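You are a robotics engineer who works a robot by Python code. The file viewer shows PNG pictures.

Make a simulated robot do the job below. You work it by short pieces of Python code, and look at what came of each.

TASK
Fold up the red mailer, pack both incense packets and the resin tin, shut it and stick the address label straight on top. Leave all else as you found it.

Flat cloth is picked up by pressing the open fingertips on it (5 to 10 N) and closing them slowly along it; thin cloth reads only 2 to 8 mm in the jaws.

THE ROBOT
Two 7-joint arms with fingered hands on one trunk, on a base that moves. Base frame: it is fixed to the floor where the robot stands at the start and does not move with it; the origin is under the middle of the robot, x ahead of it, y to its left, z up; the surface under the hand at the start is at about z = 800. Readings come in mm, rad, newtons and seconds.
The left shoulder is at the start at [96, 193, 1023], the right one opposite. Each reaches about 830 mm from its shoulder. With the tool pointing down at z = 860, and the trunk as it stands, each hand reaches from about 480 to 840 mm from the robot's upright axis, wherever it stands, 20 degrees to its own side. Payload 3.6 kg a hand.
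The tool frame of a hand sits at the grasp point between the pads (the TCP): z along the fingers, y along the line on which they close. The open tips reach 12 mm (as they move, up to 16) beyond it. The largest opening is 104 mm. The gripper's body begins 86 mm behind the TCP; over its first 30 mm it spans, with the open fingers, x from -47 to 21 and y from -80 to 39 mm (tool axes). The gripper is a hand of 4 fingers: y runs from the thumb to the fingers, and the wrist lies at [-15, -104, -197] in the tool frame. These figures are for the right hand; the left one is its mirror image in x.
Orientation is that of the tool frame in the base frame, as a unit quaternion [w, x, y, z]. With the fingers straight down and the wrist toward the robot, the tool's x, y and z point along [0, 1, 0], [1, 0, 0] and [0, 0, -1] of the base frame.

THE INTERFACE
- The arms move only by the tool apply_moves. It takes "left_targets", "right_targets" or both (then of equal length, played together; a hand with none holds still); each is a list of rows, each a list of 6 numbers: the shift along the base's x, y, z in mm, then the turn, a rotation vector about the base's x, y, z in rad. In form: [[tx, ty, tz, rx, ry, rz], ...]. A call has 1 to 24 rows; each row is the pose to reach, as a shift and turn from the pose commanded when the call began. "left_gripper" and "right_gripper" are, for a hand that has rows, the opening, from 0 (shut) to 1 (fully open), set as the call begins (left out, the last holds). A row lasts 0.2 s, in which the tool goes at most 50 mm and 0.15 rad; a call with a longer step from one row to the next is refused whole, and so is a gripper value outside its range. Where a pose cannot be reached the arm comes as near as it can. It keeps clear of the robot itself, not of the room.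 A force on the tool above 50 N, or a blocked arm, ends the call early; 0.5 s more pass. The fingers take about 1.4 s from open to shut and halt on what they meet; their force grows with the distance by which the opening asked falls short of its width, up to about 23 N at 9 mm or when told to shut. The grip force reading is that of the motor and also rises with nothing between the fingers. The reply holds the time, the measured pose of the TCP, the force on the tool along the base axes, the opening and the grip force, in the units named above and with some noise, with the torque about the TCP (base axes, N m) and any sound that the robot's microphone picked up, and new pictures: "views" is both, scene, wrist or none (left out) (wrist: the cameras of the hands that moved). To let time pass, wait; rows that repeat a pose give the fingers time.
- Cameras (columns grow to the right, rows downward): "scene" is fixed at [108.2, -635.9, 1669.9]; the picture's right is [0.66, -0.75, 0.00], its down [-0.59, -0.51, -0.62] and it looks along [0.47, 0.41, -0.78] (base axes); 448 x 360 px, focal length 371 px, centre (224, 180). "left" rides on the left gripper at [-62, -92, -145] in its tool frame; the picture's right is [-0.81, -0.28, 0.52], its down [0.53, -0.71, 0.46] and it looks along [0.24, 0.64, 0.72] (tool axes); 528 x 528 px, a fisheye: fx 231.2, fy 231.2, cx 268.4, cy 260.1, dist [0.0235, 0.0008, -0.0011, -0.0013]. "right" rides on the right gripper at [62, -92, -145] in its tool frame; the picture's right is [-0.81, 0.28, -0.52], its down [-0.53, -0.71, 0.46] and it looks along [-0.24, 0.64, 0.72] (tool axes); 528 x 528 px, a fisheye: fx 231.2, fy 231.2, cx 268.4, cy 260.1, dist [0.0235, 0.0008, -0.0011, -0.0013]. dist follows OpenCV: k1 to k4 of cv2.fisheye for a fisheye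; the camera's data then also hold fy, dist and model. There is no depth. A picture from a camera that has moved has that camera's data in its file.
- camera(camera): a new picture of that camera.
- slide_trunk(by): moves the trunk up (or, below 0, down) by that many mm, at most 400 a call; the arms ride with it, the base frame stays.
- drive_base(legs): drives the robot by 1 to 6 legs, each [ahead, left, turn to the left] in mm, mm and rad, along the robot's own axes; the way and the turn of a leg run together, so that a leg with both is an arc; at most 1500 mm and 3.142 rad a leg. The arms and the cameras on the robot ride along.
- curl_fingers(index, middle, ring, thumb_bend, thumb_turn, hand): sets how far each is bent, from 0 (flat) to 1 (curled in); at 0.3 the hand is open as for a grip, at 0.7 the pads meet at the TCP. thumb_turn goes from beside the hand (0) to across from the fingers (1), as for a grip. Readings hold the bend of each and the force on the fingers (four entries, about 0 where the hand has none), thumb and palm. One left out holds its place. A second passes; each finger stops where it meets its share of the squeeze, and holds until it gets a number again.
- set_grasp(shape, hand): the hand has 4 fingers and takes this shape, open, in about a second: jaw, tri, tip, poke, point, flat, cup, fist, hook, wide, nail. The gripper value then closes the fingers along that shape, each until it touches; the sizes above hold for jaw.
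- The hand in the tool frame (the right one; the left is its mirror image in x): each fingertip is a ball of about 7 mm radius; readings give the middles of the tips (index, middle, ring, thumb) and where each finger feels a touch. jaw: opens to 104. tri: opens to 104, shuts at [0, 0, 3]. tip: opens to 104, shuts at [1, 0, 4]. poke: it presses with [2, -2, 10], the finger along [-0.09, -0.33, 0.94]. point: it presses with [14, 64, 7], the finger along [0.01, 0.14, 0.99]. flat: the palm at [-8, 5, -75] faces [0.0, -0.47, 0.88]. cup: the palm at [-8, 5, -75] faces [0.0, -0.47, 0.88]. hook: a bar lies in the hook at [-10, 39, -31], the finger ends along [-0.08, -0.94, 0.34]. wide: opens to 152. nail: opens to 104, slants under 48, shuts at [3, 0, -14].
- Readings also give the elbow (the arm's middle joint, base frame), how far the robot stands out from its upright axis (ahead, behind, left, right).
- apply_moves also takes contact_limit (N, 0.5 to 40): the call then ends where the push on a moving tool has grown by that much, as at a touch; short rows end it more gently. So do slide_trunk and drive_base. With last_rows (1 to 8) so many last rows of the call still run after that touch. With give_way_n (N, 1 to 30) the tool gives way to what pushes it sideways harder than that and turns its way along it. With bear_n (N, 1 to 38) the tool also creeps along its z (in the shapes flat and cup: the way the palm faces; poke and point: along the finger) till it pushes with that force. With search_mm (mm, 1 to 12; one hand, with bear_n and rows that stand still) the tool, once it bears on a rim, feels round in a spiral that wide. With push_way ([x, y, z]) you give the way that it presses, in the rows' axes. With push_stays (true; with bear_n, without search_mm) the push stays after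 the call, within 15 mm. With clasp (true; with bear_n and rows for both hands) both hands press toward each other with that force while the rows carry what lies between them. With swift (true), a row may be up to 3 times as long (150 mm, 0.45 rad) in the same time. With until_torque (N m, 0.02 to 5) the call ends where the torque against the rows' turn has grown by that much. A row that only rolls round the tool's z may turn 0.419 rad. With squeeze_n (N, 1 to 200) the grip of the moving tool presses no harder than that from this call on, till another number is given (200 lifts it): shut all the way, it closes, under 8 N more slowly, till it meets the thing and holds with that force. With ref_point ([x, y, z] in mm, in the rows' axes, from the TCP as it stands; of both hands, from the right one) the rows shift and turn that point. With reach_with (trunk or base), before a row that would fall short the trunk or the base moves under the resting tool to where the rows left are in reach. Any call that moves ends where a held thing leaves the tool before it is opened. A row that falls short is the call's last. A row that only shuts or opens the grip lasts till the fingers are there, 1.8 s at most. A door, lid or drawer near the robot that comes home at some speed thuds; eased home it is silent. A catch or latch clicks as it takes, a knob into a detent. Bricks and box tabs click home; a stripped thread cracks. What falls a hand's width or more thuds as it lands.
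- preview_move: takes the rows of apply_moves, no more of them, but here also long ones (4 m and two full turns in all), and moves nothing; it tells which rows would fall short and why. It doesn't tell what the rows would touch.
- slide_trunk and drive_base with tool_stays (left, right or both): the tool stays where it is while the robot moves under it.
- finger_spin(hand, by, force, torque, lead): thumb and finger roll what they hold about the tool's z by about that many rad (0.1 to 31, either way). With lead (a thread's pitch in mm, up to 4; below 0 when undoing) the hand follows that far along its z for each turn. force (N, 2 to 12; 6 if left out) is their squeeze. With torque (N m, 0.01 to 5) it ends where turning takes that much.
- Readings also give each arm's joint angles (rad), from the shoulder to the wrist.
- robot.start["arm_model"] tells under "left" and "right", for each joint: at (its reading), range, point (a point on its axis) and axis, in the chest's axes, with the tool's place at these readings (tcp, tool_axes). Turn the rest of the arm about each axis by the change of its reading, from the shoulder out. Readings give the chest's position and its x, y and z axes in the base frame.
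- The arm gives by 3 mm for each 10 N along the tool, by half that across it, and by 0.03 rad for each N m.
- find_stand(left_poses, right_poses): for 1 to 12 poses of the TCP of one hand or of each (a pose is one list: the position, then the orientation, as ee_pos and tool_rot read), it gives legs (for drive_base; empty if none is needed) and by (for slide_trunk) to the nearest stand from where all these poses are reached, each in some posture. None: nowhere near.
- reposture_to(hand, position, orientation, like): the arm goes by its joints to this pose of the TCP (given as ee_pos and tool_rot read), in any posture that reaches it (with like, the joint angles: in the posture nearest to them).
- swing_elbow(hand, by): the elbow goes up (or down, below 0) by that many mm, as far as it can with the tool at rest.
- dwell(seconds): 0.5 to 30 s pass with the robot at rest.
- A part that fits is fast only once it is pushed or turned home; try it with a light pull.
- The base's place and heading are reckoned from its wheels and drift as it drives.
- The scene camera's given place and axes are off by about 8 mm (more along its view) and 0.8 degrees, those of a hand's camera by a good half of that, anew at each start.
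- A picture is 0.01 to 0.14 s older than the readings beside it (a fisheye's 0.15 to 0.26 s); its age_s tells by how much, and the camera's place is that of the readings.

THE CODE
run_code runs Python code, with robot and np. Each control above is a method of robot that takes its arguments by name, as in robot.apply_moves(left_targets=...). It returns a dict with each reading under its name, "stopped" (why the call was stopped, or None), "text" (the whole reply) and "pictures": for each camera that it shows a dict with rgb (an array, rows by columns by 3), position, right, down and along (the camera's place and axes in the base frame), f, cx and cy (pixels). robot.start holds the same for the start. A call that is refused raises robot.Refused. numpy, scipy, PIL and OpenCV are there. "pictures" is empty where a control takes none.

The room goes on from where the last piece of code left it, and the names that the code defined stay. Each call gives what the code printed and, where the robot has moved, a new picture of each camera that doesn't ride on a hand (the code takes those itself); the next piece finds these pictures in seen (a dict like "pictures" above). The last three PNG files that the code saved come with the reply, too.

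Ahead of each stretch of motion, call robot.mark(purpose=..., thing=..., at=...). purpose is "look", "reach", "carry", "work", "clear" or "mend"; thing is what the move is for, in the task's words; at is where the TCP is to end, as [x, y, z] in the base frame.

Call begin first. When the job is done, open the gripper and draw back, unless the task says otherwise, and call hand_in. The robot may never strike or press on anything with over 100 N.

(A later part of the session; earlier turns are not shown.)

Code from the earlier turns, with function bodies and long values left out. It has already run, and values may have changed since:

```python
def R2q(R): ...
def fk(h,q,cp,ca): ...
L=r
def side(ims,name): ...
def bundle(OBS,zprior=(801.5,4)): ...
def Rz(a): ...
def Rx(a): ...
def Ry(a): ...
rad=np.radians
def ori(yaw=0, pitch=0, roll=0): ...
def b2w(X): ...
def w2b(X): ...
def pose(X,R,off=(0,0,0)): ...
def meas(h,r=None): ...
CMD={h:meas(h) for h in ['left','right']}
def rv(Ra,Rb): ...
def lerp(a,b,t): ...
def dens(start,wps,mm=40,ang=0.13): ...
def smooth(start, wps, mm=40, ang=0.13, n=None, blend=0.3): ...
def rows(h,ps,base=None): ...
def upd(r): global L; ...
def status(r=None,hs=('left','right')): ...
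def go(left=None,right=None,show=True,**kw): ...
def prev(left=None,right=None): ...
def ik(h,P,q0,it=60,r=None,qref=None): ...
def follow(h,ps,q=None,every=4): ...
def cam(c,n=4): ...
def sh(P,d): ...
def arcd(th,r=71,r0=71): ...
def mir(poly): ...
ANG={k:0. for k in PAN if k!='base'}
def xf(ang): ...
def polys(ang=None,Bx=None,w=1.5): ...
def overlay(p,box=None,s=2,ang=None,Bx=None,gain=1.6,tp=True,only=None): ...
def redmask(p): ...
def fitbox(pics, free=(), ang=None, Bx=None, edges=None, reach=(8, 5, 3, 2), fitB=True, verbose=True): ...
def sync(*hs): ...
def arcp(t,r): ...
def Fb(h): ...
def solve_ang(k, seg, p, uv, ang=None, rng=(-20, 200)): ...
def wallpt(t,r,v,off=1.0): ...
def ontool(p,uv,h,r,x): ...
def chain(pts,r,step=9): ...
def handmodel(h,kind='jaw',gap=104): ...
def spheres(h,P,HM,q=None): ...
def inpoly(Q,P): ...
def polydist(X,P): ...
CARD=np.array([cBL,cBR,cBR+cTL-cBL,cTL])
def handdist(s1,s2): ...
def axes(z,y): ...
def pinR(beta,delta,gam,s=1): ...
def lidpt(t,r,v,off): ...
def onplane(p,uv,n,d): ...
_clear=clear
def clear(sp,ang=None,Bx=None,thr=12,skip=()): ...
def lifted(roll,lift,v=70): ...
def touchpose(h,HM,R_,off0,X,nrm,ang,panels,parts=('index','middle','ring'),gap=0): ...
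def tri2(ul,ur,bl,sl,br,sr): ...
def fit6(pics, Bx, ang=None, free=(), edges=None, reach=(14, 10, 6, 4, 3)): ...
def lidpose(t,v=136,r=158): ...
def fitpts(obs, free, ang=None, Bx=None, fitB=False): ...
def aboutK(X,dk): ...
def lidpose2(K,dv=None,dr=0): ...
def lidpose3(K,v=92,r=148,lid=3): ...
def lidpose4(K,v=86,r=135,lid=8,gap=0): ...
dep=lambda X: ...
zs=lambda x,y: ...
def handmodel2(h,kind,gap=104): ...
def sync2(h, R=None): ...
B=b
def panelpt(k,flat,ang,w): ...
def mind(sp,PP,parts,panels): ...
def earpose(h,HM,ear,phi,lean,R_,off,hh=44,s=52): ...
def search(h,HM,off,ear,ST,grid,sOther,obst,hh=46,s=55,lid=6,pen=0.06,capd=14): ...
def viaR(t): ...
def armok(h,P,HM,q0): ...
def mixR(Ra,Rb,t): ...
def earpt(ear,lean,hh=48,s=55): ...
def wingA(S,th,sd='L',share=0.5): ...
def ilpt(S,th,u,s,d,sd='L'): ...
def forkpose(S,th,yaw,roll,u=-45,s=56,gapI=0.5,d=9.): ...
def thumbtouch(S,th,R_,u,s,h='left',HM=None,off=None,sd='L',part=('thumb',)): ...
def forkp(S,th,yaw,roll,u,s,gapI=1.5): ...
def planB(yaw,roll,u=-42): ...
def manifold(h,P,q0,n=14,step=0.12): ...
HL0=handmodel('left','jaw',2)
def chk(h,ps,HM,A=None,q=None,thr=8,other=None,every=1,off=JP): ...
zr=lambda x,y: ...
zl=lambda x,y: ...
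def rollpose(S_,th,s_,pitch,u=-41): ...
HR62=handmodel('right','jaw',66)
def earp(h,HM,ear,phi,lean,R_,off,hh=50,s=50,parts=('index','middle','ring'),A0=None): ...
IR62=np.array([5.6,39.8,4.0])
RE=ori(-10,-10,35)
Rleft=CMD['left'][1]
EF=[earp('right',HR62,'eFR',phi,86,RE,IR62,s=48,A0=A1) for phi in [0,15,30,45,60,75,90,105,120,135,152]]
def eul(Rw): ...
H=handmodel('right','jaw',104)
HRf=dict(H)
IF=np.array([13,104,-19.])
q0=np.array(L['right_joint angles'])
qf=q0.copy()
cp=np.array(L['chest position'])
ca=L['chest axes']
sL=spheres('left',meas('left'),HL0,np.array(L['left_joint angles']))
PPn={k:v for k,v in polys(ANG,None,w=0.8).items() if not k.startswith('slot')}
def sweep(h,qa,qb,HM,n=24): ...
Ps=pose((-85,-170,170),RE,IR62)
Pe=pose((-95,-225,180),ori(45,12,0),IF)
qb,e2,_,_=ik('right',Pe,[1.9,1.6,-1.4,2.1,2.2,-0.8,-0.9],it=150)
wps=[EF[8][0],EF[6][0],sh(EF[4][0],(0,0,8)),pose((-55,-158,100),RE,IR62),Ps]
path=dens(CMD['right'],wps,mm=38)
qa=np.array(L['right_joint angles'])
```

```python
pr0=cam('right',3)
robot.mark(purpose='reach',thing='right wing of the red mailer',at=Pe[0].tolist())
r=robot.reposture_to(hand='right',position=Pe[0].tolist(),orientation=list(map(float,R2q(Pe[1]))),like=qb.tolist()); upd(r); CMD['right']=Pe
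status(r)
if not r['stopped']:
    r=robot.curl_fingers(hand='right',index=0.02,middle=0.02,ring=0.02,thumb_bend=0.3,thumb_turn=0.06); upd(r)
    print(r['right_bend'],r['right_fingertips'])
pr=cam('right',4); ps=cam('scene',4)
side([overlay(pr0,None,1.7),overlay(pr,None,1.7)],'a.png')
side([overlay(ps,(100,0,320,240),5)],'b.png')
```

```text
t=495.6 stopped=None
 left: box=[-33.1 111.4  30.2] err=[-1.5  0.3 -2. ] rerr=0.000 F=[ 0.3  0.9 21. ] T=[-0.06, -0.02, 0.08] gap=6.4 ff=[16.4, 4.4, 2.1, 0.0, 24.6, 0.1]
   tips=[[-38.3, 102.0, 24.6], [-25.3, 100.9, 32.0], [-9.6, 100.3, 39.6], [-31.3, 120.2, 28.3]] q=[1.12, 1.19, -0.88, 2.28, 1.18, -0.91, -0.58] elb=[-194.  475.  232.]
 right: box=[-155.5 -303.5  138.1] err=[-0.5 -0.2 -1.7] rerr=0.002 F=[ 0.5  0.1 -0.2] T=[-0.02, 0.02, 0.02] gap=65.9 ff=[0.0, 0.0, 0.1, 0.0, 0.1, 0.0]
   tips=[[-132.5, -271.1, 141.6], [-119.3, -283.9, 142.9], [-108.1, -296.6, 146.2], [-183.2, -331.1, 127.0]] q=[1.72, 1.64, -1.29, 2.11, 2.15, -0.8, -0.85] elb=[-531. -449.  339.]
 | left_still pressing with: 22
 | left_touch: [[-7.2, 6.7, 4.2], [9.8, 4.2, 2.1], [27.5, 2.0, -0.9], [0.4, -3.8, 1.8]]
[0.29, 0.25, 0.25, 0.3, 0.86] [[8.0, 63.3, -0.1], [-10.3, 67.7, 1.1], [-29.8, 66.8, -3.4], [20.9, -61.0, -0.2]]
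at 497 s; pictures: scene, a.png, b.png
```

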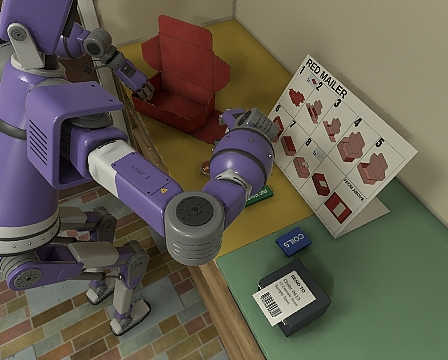

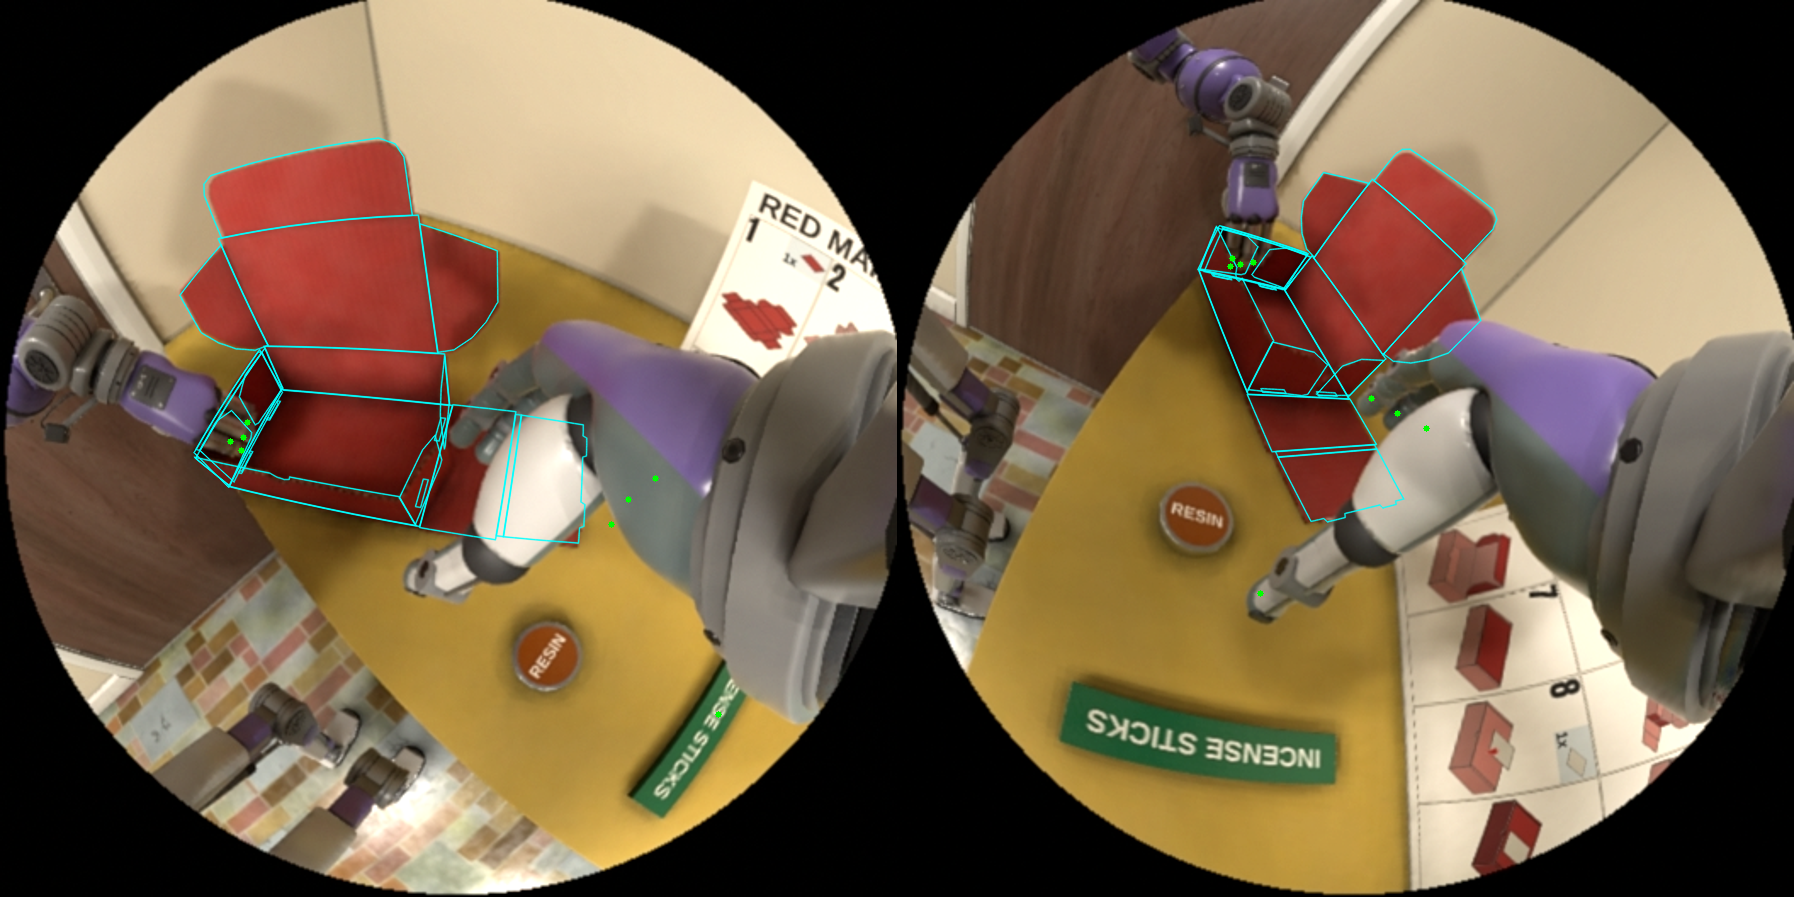

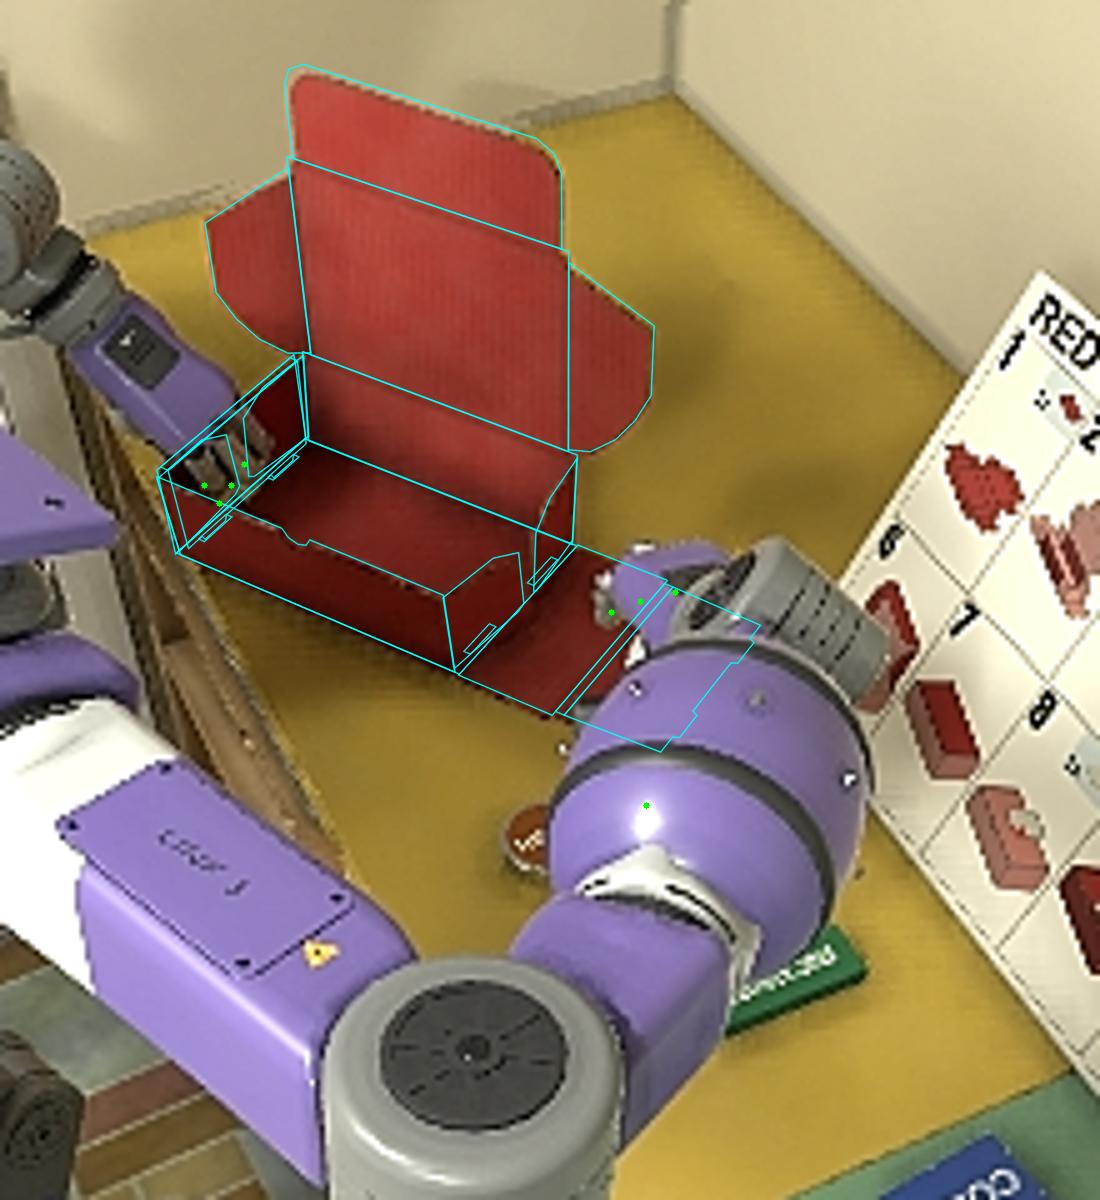

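```python
import time
time.sleep(2.0)
rc=robot.camera(camera='right'); print([k for k in rc.keys()][:12]); print(rc['text'][:900])
pr=cam('right',4); ps=cam('scene',4)
a,b=fitbox([pr0,pr,ps],free=('F','K','lid','dL'),edges=('F','lid','tuck','dL','dR','SR','IR'))
side([overlay(pr,None,2.5,a,b,tp=False)],'a.png')
```

```text
['stopped', 'text', 'taken', 'pictures']
taken
n [117, 99, 162] med 0.15 B [746.8468 156.468  800.       0.1962] {'F': np.float64(84.8), 'K': np.float64(82.9), 'lid': np.float64(6.3), 'dL': np.float64(54.6)}
at 497 s; pictures: a.png
```

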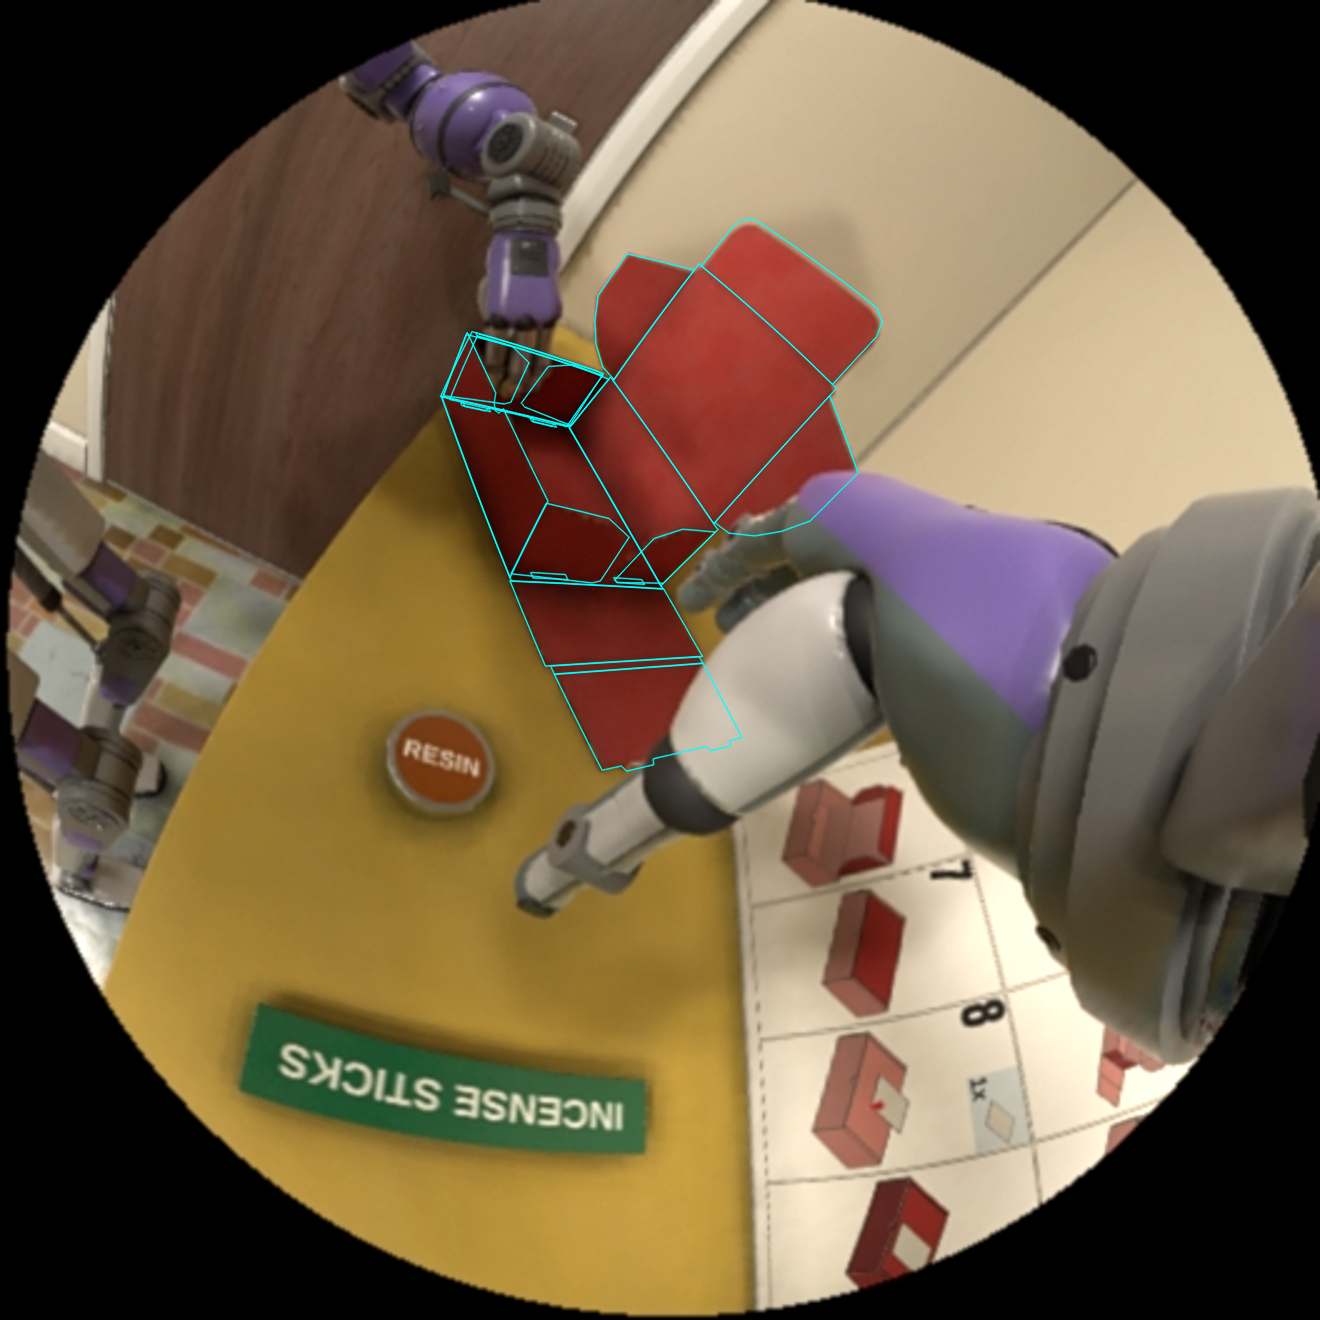

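```python
PIC_A,PIC_B,PIC_S=pr0,pr,ps
B[:]=b; ANG.update(a)
sync2('left',Rleft); PL0=CMD['left']; print(w2b(PL0[0]).round(1), eul(PL0[1]))
def tiltpose(P,deg,v0=117.5):
    Rw=Rz(B[3])@Rx(-rad(deg))@Rz(-B[3]); c=b2w((0,v0,0))
    return (c+Rw@(P[0]-c),Rw@P[1])
path=[tiltpose(PL0,d) for d in [1.5,3,4.5,6,7.2,8,8,8,8]]
robot.mark(purpose='work',thing='red mailer (tip it to raise the right wing)',at=path[-1][0].tolist())
r=go(left=path,bear_n=16,push_way=[0,0,-1],push_stays=True)
print(r['right_bend'],r['right_fingertips'])
pr=cam('right',4); ps=cam('scene',4)
side([overlay(pr,(100,60,400,360),3.3),overlay(ps,(120,0,270,160),6)],'a.png')
```

```text
left cmd-meas [ 0.4  2.3 -9.1] fit 0.8
[-30.5 115.4  21.1] [-97.  -3.  19.]
t=499.2 stopped=None
 left: box=[-31.5 114.9  29.8] err=[0. 0. 0.] rerr=0.000 F=[-0.5 -1.8 15.9] T=[0.06, -0.03, -0.09] gap=6.7 ff=[14.4, 6.7, 4.6, 0.1, 23.4, 0.0]
   tips=[[-34.1, 103.1, 26.5], [-20.8, 103.3, 31.9], [-6.7, 103.3, 41.0], [-28.5, 121.2, 27.9]] q=[1.03, 1.28, -0.86, 2.26, 1.32, -0.68, -0.72] elb=[-209.  492.  248.]
 right: box=[-149.7 -304.   139.4] err=[-0.9 -1.2 -0.4] rerr=0.002 F=[-0.3  1.3 -0.5] T=[0.03, 0.03, 0.0] gap=141.0 ff=[0.0, 0.1, 0.1, 0.0, 0.0, 0.1]
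   tips=[[-98.3, -236.6, 172.5], [-76.3, -243.1, 173.4], [-64.4, -262.6, 180.9], [-234.5, -303.4, 141.0]] q=[1.72, 1.64, -1.29, 2.11, 2.14, -0.8, -0.85] elb=[-522. -451.  340.]
 | left_mean force: [-0.38, -1.95, 15.65]
 | left_still pressing with: 16
 | left_touch: [[-4.0, 6.7, 2.8], [11.1, 5.8, 2.5], [27.4, 4.4, 0.0], [2.1, -2.9, 2.2]]
 | right_mean force: [0.0, -0.03, 0.21]
[0.06, 0.05, 0.02, 0.3, 0.57] [[10.5, 89.1, -15.1], [-9.8, 99.9, -13.7], [-32.0, 95.9, -22.2], [61.0, -57.3, -13.7]]
at 499 s; pictures: scene, a.png
```

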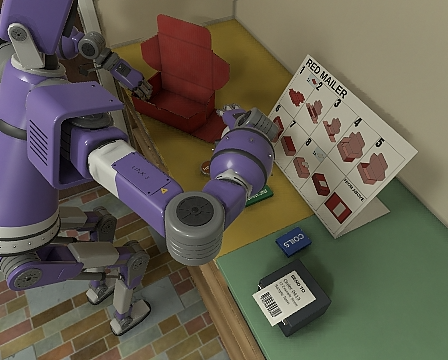

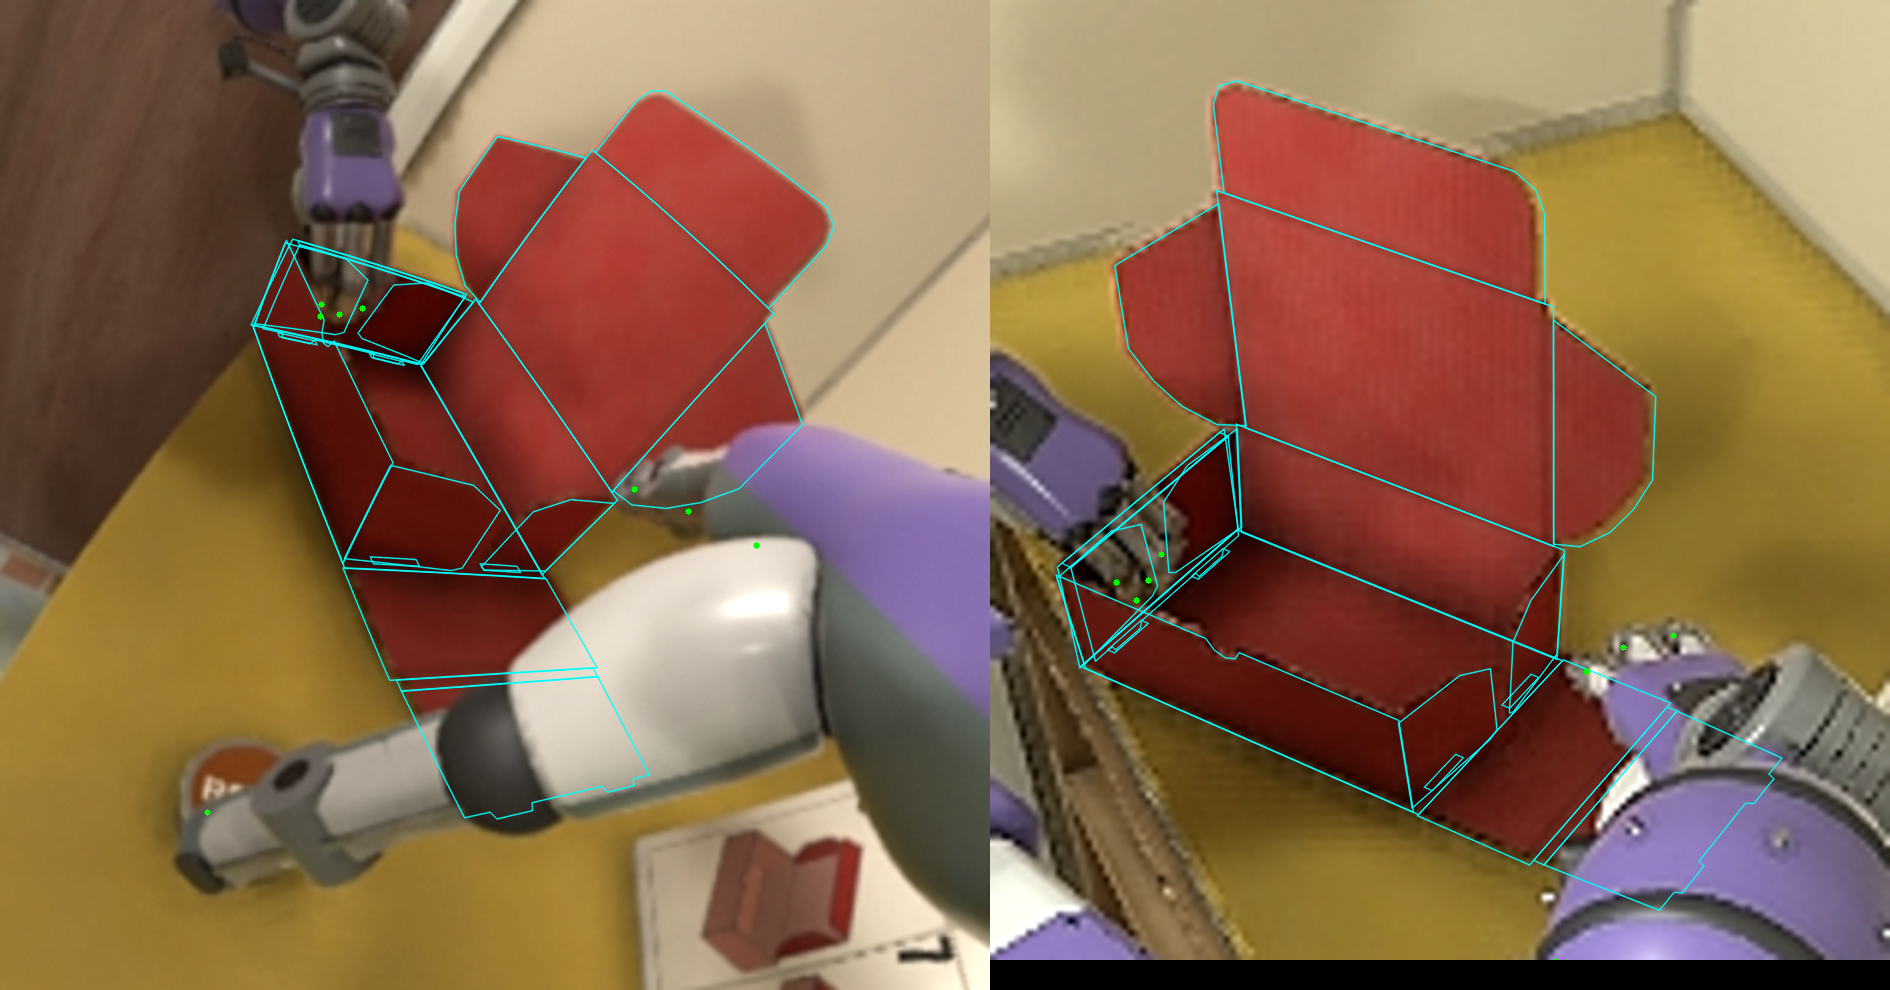

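```python
sync2('left',tiltpose(PL0,8)[1]); PL1=CMD['left']
def rotabout(P,deg,C):
    Rw=Rz(B[3])@Rx(-rad(deg))@Rz(-B[3]); c=b2w(C)
    return (c+Rw@(P[0]-c),Rw@P[1])
path=[rotabout(PL1,d,(0,114,15)) for d in [2.5,5,7.5,10,12.5,14.5,16,16,16,16]]
chk('left',path,HL0,every=3,thr=3)
robot.mark(purpose='work',thing='red mailer (tip it to raise the right wing)',at=path[-1][0].tolist())
r=go(left=path,bear_n=7,push_way=[0,0,-1],push_stays=True)
print(r['right_bend'],r['right_fingertips'])
pr=cam('right',4); ps=cam('scene',4)
side([overlay(pr,(100,60,400,360),3.3),overlay(ps,(120,0,270,160),6)],'a.png')
```

```text
left cmd-meas [ 0.6  3.6 -7.2] fit 0.9
  2 [-30. 119.  19.] e 0 [ 0.9  1.3 -0.9  2.2  1.5 -0.5 -0.9] h80 w103 index-eFL:-7 index-SL:-3 index-PL:-6 index-IL:-8 middle-eFL:-6 middle-SL:-3 middle-IL:-8 ring-eFL:-6 ring-SL:-2 ring-IL:-9 thumb-SL:1 
  5 [-30. 119.  19.] e 0 [ 0.8  1.4 -0.8  2.2  1.9 -0.3 -1.4] h73 w104 index-eFL:-8 index-SL:-6 index-PL:-8 index-IL:-8 middle-eFL:-7 middle-SL:-4 middle-PL:-1 middle-IL:-7 ring-eFL:-8 ring-SL:-5 ring-PL:-1 ring-IL:-6 thumb-SL:2 
  8 [-30. 119.  18.] e 0 [ 0.8  1.4 -0.8  2.2  2.  -0.3 -1.5] h72 w105 index-eFL:-9 index-SL:-8 index-PL:-8 index-IL:-7 middle-eFL:-8 middle-SL:-4 middle-PL:-2 middle-IL:-8 ring-eFL:-8 ring-SL:-5 ring-PL:-2 ring-IL:-7 thumb-SL:2 
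  9 [-30. 119.  18.] e 0 [ 0.8  1.4 -0.8  2.2  2.  -0.3 -1.5] h72 w105 index-eFL:-9 index-SL:-8 index-PL:-8 index-IL:-7 middle-eFL:-8 middle-SL:-4 middle-PL:-2 middle-IL:-8 ring-eFL:-8 ring-SL:-5 ring-PL:-2 ring-IL:-7 thumb-SL:2 
t=501.7 stopped=None
 left: box=[-31.9 119.4  31.1] err=[0. 0. 0.] rerr=0.000 F=[0.  0.2 8.8] T=[0.1, -0.01, -0.09] gap=5.6 ff=[13.0, 6.3, 5.3, 0.0, 24.5, 0.1]
   tips=[[-38.3, 107.3, 29.0], [-21.0, 108.7, 36.4], [-6.6, 109.4, 44.3], [-29.8, 125.0, 27.2]] q=[0.81, 1.38, -0.77, 2.16, 2.02, -0.37, -1.43] elb=[-234.  508.  261.]
 right: box=[-149.3 -303.8  139.4] err=[-0.6 -1.  -0.4] rerr=0.004 F=[-0.4 -1.1  0. ] T=[0.04, 0.02, -0.01] gap=147.8 ff=[0.0, 0.0, 0.1, 0.1, 0.0, 0.0]
   tips=[[-96.5, -233.0, 180.5], [-73.7, -240.3, 177.7], [-63.2, -262.8, 179.2], [-252.5, -280.2, 167.6]] q=[1.72, 1.64, -1.29, 2.11, 2.14, -0.8, -0.85] elb=[-522. -451.  340.]
 | left_mean force: [-0.04, 1.07, 7.11]
 | left_still pressing with: 7
 | left_touch: [[-6.7, 7.4, 3.3], [11.3, 7.1, 2.2], [28.0, 6.9, 0.4], [0.2, -3.5, 3.2]]
 | right_mean force: [-0.33, 0.29, -0.21]
[0.02, 0.02, 0.02, 0.35, 0.3] [[11.8, 94.1, -22.4], [-9.6, 104.0, -17.4], [-32.9, 95.8, -20.6], [90.1, -48.4, -39.0]]
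at 502 s; pictures: scene, a.png
```

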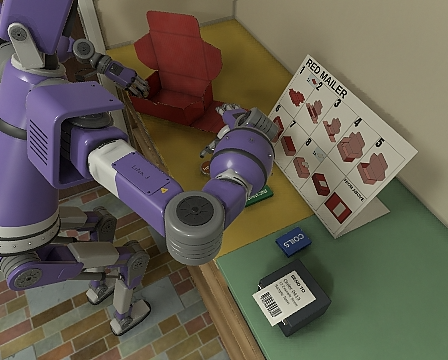

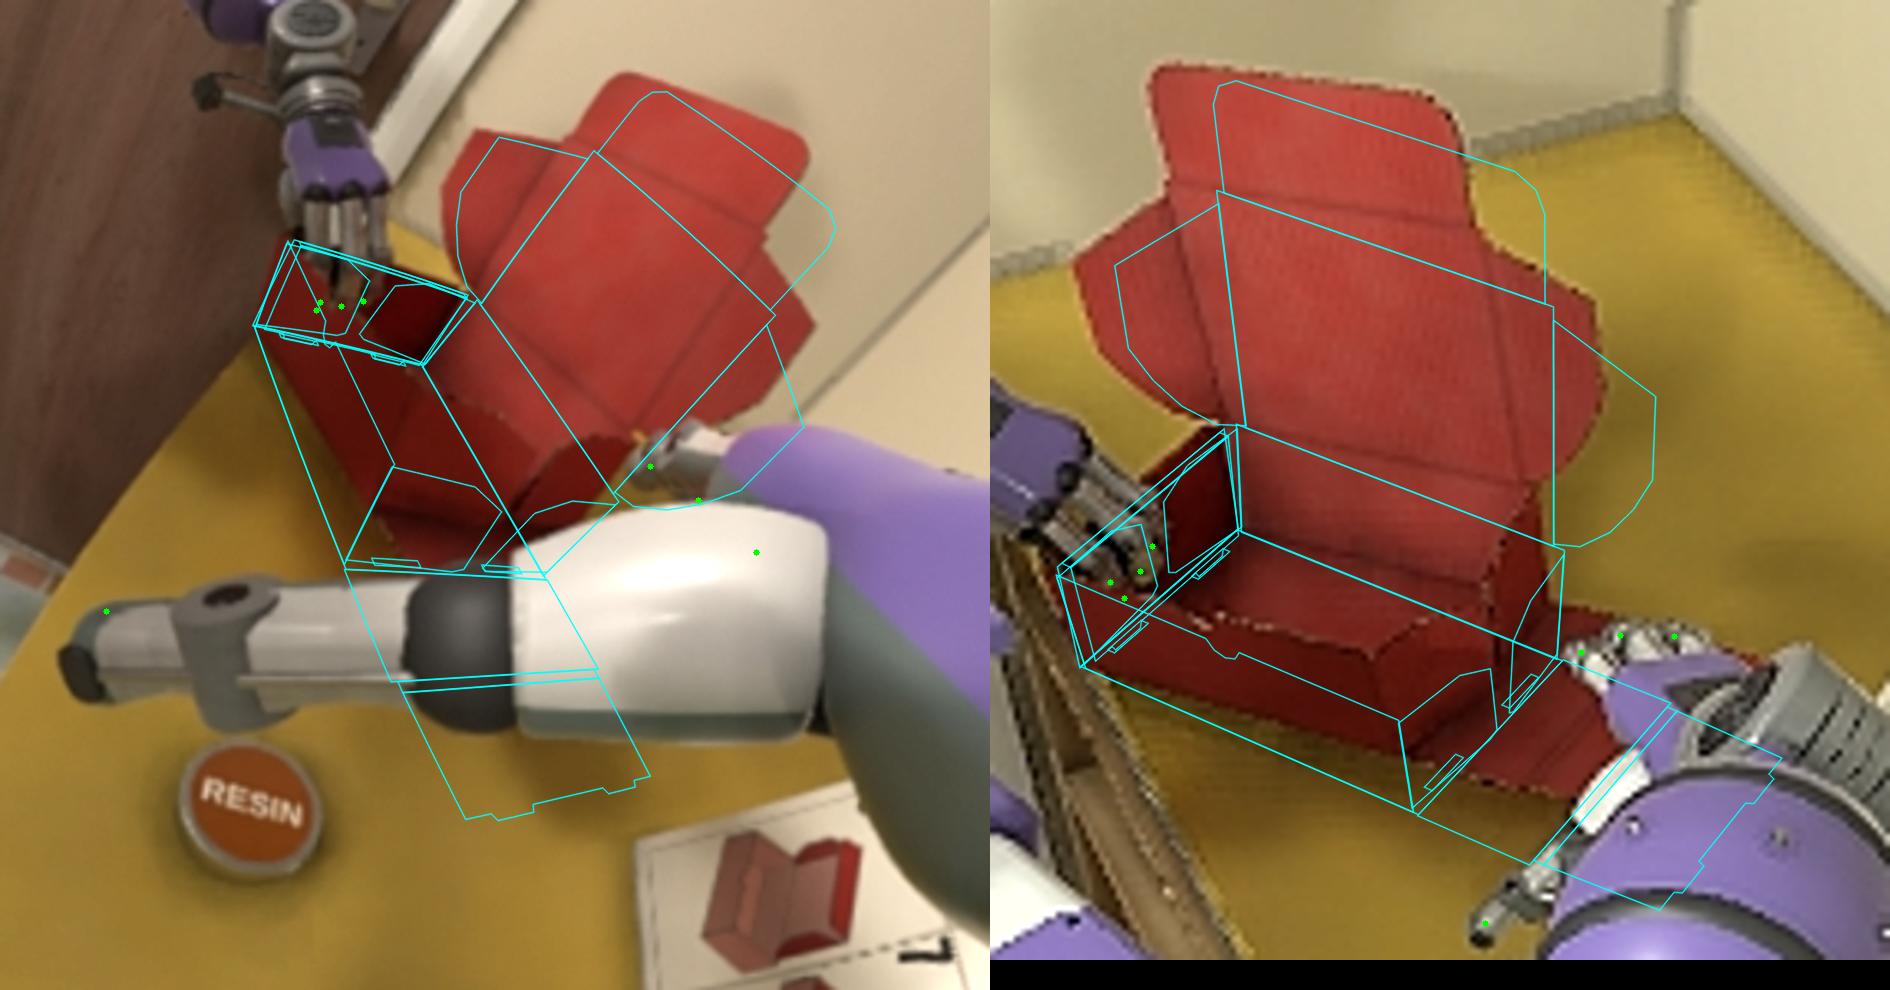

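```python
def tiltB(deg,v0=117.5,dv=0):
    R=Rz(B[3])@Rx(-rad(deg)); g=b2w((0,v0+dv,0))
    return np.r_[g-R@[0,v0,0],B[3],-rad(deg),0]
pl=cam('left',4)
a6,b6=fit6([pr,ps],tiltB(11),free=('SR',),edges=('F','lid','tuck','dL','dR','SR','IR'))
PP=polys(a6,b6,0)
print([w2b(x).round(0).tolist() for x in PP['IR']]); print([w2b(x).round(0).tolist() for x in PP['base']])
side([overlay(pr,(100,60,400,360),2.4,a6,b6),overlay(ps,(120,0,270,160),4.5,a6,b6),overlay(pl,(150,0,450,400),1.8,a6,b6)],'a.png')
```

```text
n [41, 150] med 0.18 B [744.6903 158.2166 818.4744   0.1998  -0.1643  -0.0001] {'SR': np.float64(-0.7)}
[[70.0, -190.0, 49.0], [67.0, -258.0, 60.0], [52.0, -258.0, 60.0], [50.0, -262.0, 60.0], [27.0, -262.0, 60.0], [25.0, -258.0, 60.0], [-27.0, -258.0, 60.0], [-29.0, -262.0, 60.0], [-52.0, -262.0, 60.0], [-54.0, -258.0, 60.0], [-69.0, -258.0, 60.0], [-73.0, -190.0, 49.0]]
[[-76.0, -113.0, 38.0], [-77.0, 117.0, -1.0], [72.0, 117.0, -1.0], [73.0, -113.0, 38.0]]
at 502 s; pictures: a.png
```

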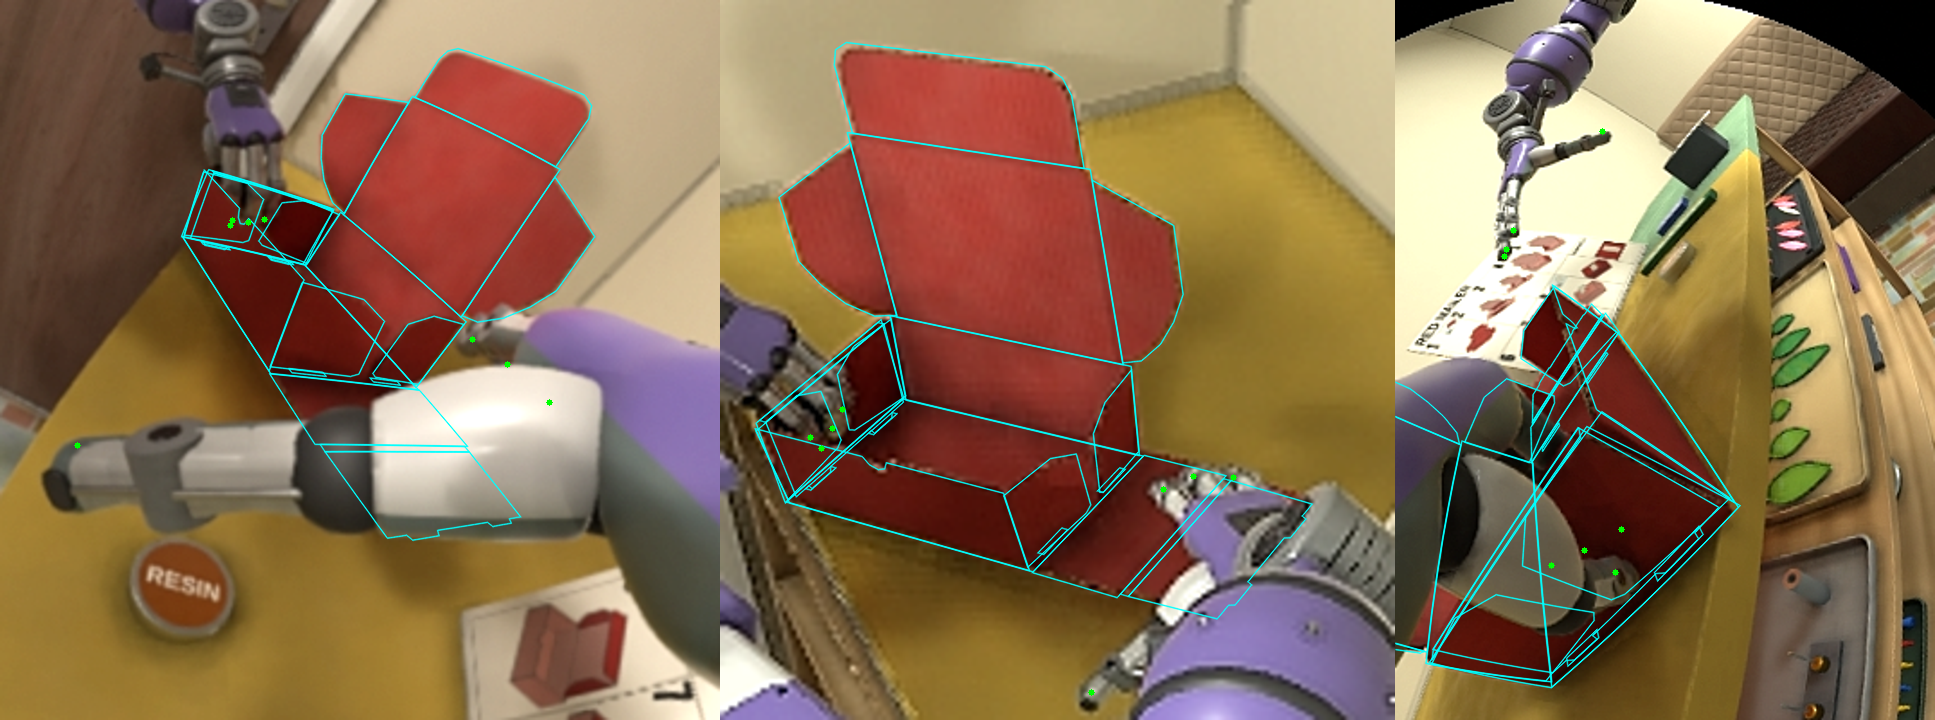

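```python
IF=np.array([11.8,94.1,-22.4])
HRf['index']=np.array(chain([(10,30,-79),IF],8.3),float)
HRf['middle']=np.array(chain([(-12,32,-77),(-9.6,104,-17.4)],8.3),float)
HRf['ring']=np.array(chain([(-34,30,-80),(-33,96,-20.6)],8.3),float)
HRf['thumb']=np.array(chain([(40,-25,-90),(107,-32,-74)],9)+chain([(35,-32,-80),(95,-45,-48)],9),float)
wps=[pose((-95,-262,110),ori(52,12,0),IF),pose((-85,-284,50),ori(58,13,0),IF),pose((-72,-274,28),ori(60,14,0),IF),pose((-48,-230,24),ori(63,14,0),IF)]
pathU=smooth(CMD['right'],wps,mm=22)
q=np.array(L['right_joint angles'])
for P in pathU:
    q,e,er,_=ik('right',P,q); sp=spheres('right',P,HRf,q)
    print(w2b(P[0]+P[1]@IF).round(0),round(e),q.round(1),_clear(sp,a6,b6,thr=15))
```

```text
[ -96. -240.  163.] 0 [ 1.7  1.6 -1.3  2.1  2.2 -0.8 -1. ] 
[ -95. -247.  145.] 0 [ 1.7  1.6 -1.4  2.   2.2 -0.8 -1.1] 
[ -95. -255.  126.] 0 [ 1.7  1.6 -1.4  1.9  2.3 -0.8 -1.2] 
[ -94. -262.  108.] 0 [ 1.6  1.5 -1.4  1.8  2.3 -0.8 -1.3] 
[ -92. -269.   90.] 0 [ 1.6  1.5 -1.4  1.8  2.4 -0.9 -1.4] 
[ -89. -276.   72.] 0 [ 1.6  1.4 -1.4  1.7  2.4 -0.9 -1.5] middle-IR:13
[ -85. -280.   54.] 0 [ 1.6  1.4 -1.4  1.6  2.4 -0.9 -1.5] 
[ -78. -278.   37.] 0 [ 1.5  1.3 -1.4  1.5  2.5 -0.9 -1.6] 
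[ -67. -265.   28.] 0 [ 1.5  1.2 -1.4  1.5  2.4 -0.9 -1.6] thumb-table:11
[ -58. -248.   26.] 0 [ 1.6  1.2 -1.4  1.5  2.4 -0.9 -1.6] middle-table:15 thumb-table:8
[ -48. -230.   24.] 0 [ 1.6  1.2 -1.5  1.5  2.4 -0.9 -1.6] index-IR:9 middle-table:13 middle-IR:11 ring-table:14 thumb-table:6
at 502 s; pictures: none, as the robot has not moved
```

```python
wps=[pose((-95,-264,110),ori(52,12,0),IF),pose((-86,-287,54),ori(58,12,0),IF),pose((-73,-276,29),ori(60,12,0),IF),pose((-48,-231,24),ori(63,12,0),IF)]
pathU=smooth(CMD['right'],wps,mm=20)
robot.mark(purpose='reach',thing='right wing of the red mailer',at=pathU[-1][0].tolist())
r=go(right=pathU); print(r['right_bend'],r['right_fingertips'])
pr=cam('right',3); pl=cam('left',3)
side([overlay(pr,None,1.8,a6,b6),overlay(pl,(150,0,450,300),3,a6,b6)],'a.png')
```

```text
t=504.9 stopped=None
 left: box=[-29.1 119.6  30.5] err=[ 2.8  0.2 -0.6] rerr=0.000 F=[0.2 1.8 6.2] T=[0.09, 0.02, -0.05] gap=6.7 ff=[13.4, 6.8, 5.0, 0.0, 25.4, 0.1]
   tips=[[-36.2, 107.5, 27.9], [-19.6, 108.8, 35.3], [-5.5, 110.7, 44.0], [-28.1, 126.6, 25.9]] q=[0.81, 1.37, -0.78, 2.16, 2.01, -0.37, -1.42] elb=[-233.  507.  266.]
 right: box=[ -76.9 -313.7  -17.8] err=[ 0.3  0.5 -0.3] rerr=0.003 F=[ 0.2 -0.1 -0.6] T=[0.0, -0.01, 0.01] gap=150.1 ff=[0.0, 0.0, 0.0, 0.0, 0.0, 0.1]
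   tips=[[-47.7, -230.5, 23.8], [-23.8, -230.7, 20.9], [-7.0, -249.0, 22.2], [-192.0, -307.2, 46.5]] q=[1.63, 1.16, -1.52, 1.49, 2.36, -0.89, -1.52] elb=[-392. -444.  268.]
 | left_still pressing with: 7
 | left_touch: [[-6.7, 7.4, 3.4], [11.3, 5.5, 2.3], [27.1, 5.5, -0.6], [0.7, -3.2, 3.0]]
[0.02, 0.02, 0.02, 0.35, 0.1] [[11.8, 94.1, -22.4], [-9.6, 104.0, -17.4], [-32.9, 95.8, -20.6], [105.7, -32.0, -72.3]]
at 505 s; pictures: scene, a.png
```

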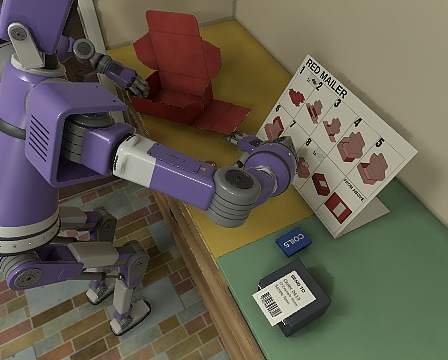

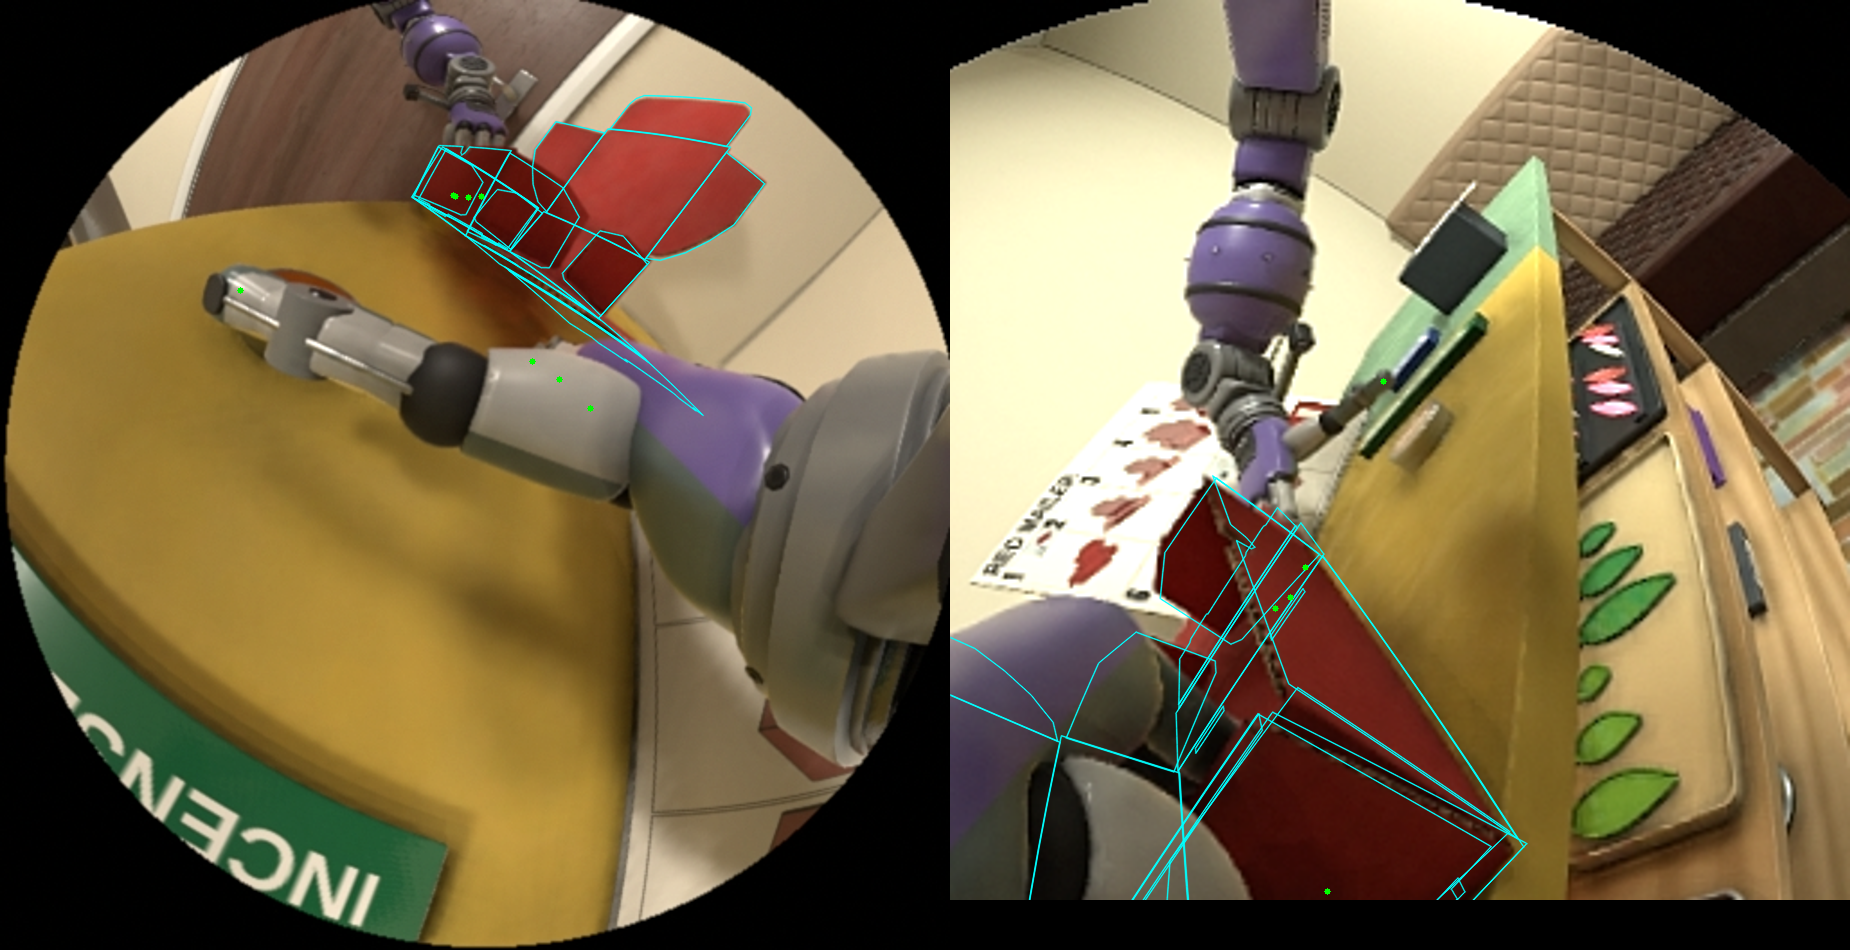

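```python
sync2('left',CMD['left'][1]); PL2=CMD['left']; print(w2b(PL2[0]).round(1),eul(PL2[1]))
p1=rotabout(PL2,-9.4,(0,117.5,0)); p2=rotabout(p1,-27,(0,113.5,27))
p2=sh(p2,(0,0,-2))
path=dens(PL2,[p1,p2],mm=20,ang=0.085); path+=[path[-1]]*3
print(w2b(p2[0]).round(1),eul(p2[1]),len(path))
chk('left',path,HL0,every=4,thr=-20)
robot.mark(purpose='work',thing='red mailer (set it flat and hold it down)',at=p2[0].tolist())
r=go(left=path,bear_n=18,push_way=[0,0,-1],push_stays=True)
pr=cam('right',3); ps=cam('scene',4)
A=dict(ANG,SR=19)
side([overlay(pr,(100,20,400,320),3,A),overlay(ps,(120,0,280,160),6,A)],'a.png')
```

```text
left cmd-meas [-1.2  0.7 -2.5] fit 0.7
[-30.3 120.3  28. ] [-89.  22.  20.]
[-30.3 115.   26.9] [-101.  -16.   17.] 11
  3 [-29. 115.  25.] e 0 [ 1.1  1.3 -0.9  2.3  1.3 -0.7 -0.7] h66 w105  
  7 [-29. 116.  24.] e 0 [ 1.3  1.  -1.   2.3  1.1 -1.2 -0.5] h54 w118  
  10 [-29. 116.  24.] e 0 [ 1.3  1.  -1.   2.3  1.1 -1.2 -0.5] h54 w118  
t=507.6 stopped=None
 left: box=[-30.6 112.1  29.4] err=[0. 0. 0.] rerr=0.000 F=[ 1.9 -3.  18.8] T=[-0.24, -0.03, 0.14] gap=6.8 ff=[22.0, 5.1, 0.0, 0.0, 24.4, 0.0]
   tips=[[-37.2, 104.1, 22.1], [-20.5, 102.6, 30.3], [-6.7, 99.2, 37.2], [-29.3, 122.1, 29.2]] q=[1.25, 1.04, -0.95, 2.28, 1.06, -1.23, -0.47] elb=[-162.  441.  210.]
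 right: box=[ -77.9 -314.2  -18.6] err=[-0.8  0.  -1.1] rerr=0.004 F=[ 0.7 -0.6  0.2] T=[-0.02, -0.02, -0.01] gap=151.6 ff=[1.0, 0.0, 0.0, 0.0, 0.1, 0.0]
   tips=[[-45.7, -232.5, 22.0], [-24.0, -232.3, 20.4], [-7.7, -249.7, 21.3], [-193.0, -307.1, 45.6]] q=[1.63, 1.17, -1.52, 1.5, 2.36, -0.89, -1.52] elb=[-394. -446.  270.]
 | left_mean force: [1.78, -2.74, 17.26]
 | left_still pressing with: 18
 | left_touch: [[-7.6, 7.2, 3.4], [8.9, 3.7, 4.4], -, [-0.1, -4.9, 1.2]]
 | right_mean force: [-0.09, -0.19, -0.88]
 | right_touch: [[12.9, 71.5, -56.1], -, -, -]
at 508 s; pictures: scene, a.png
```

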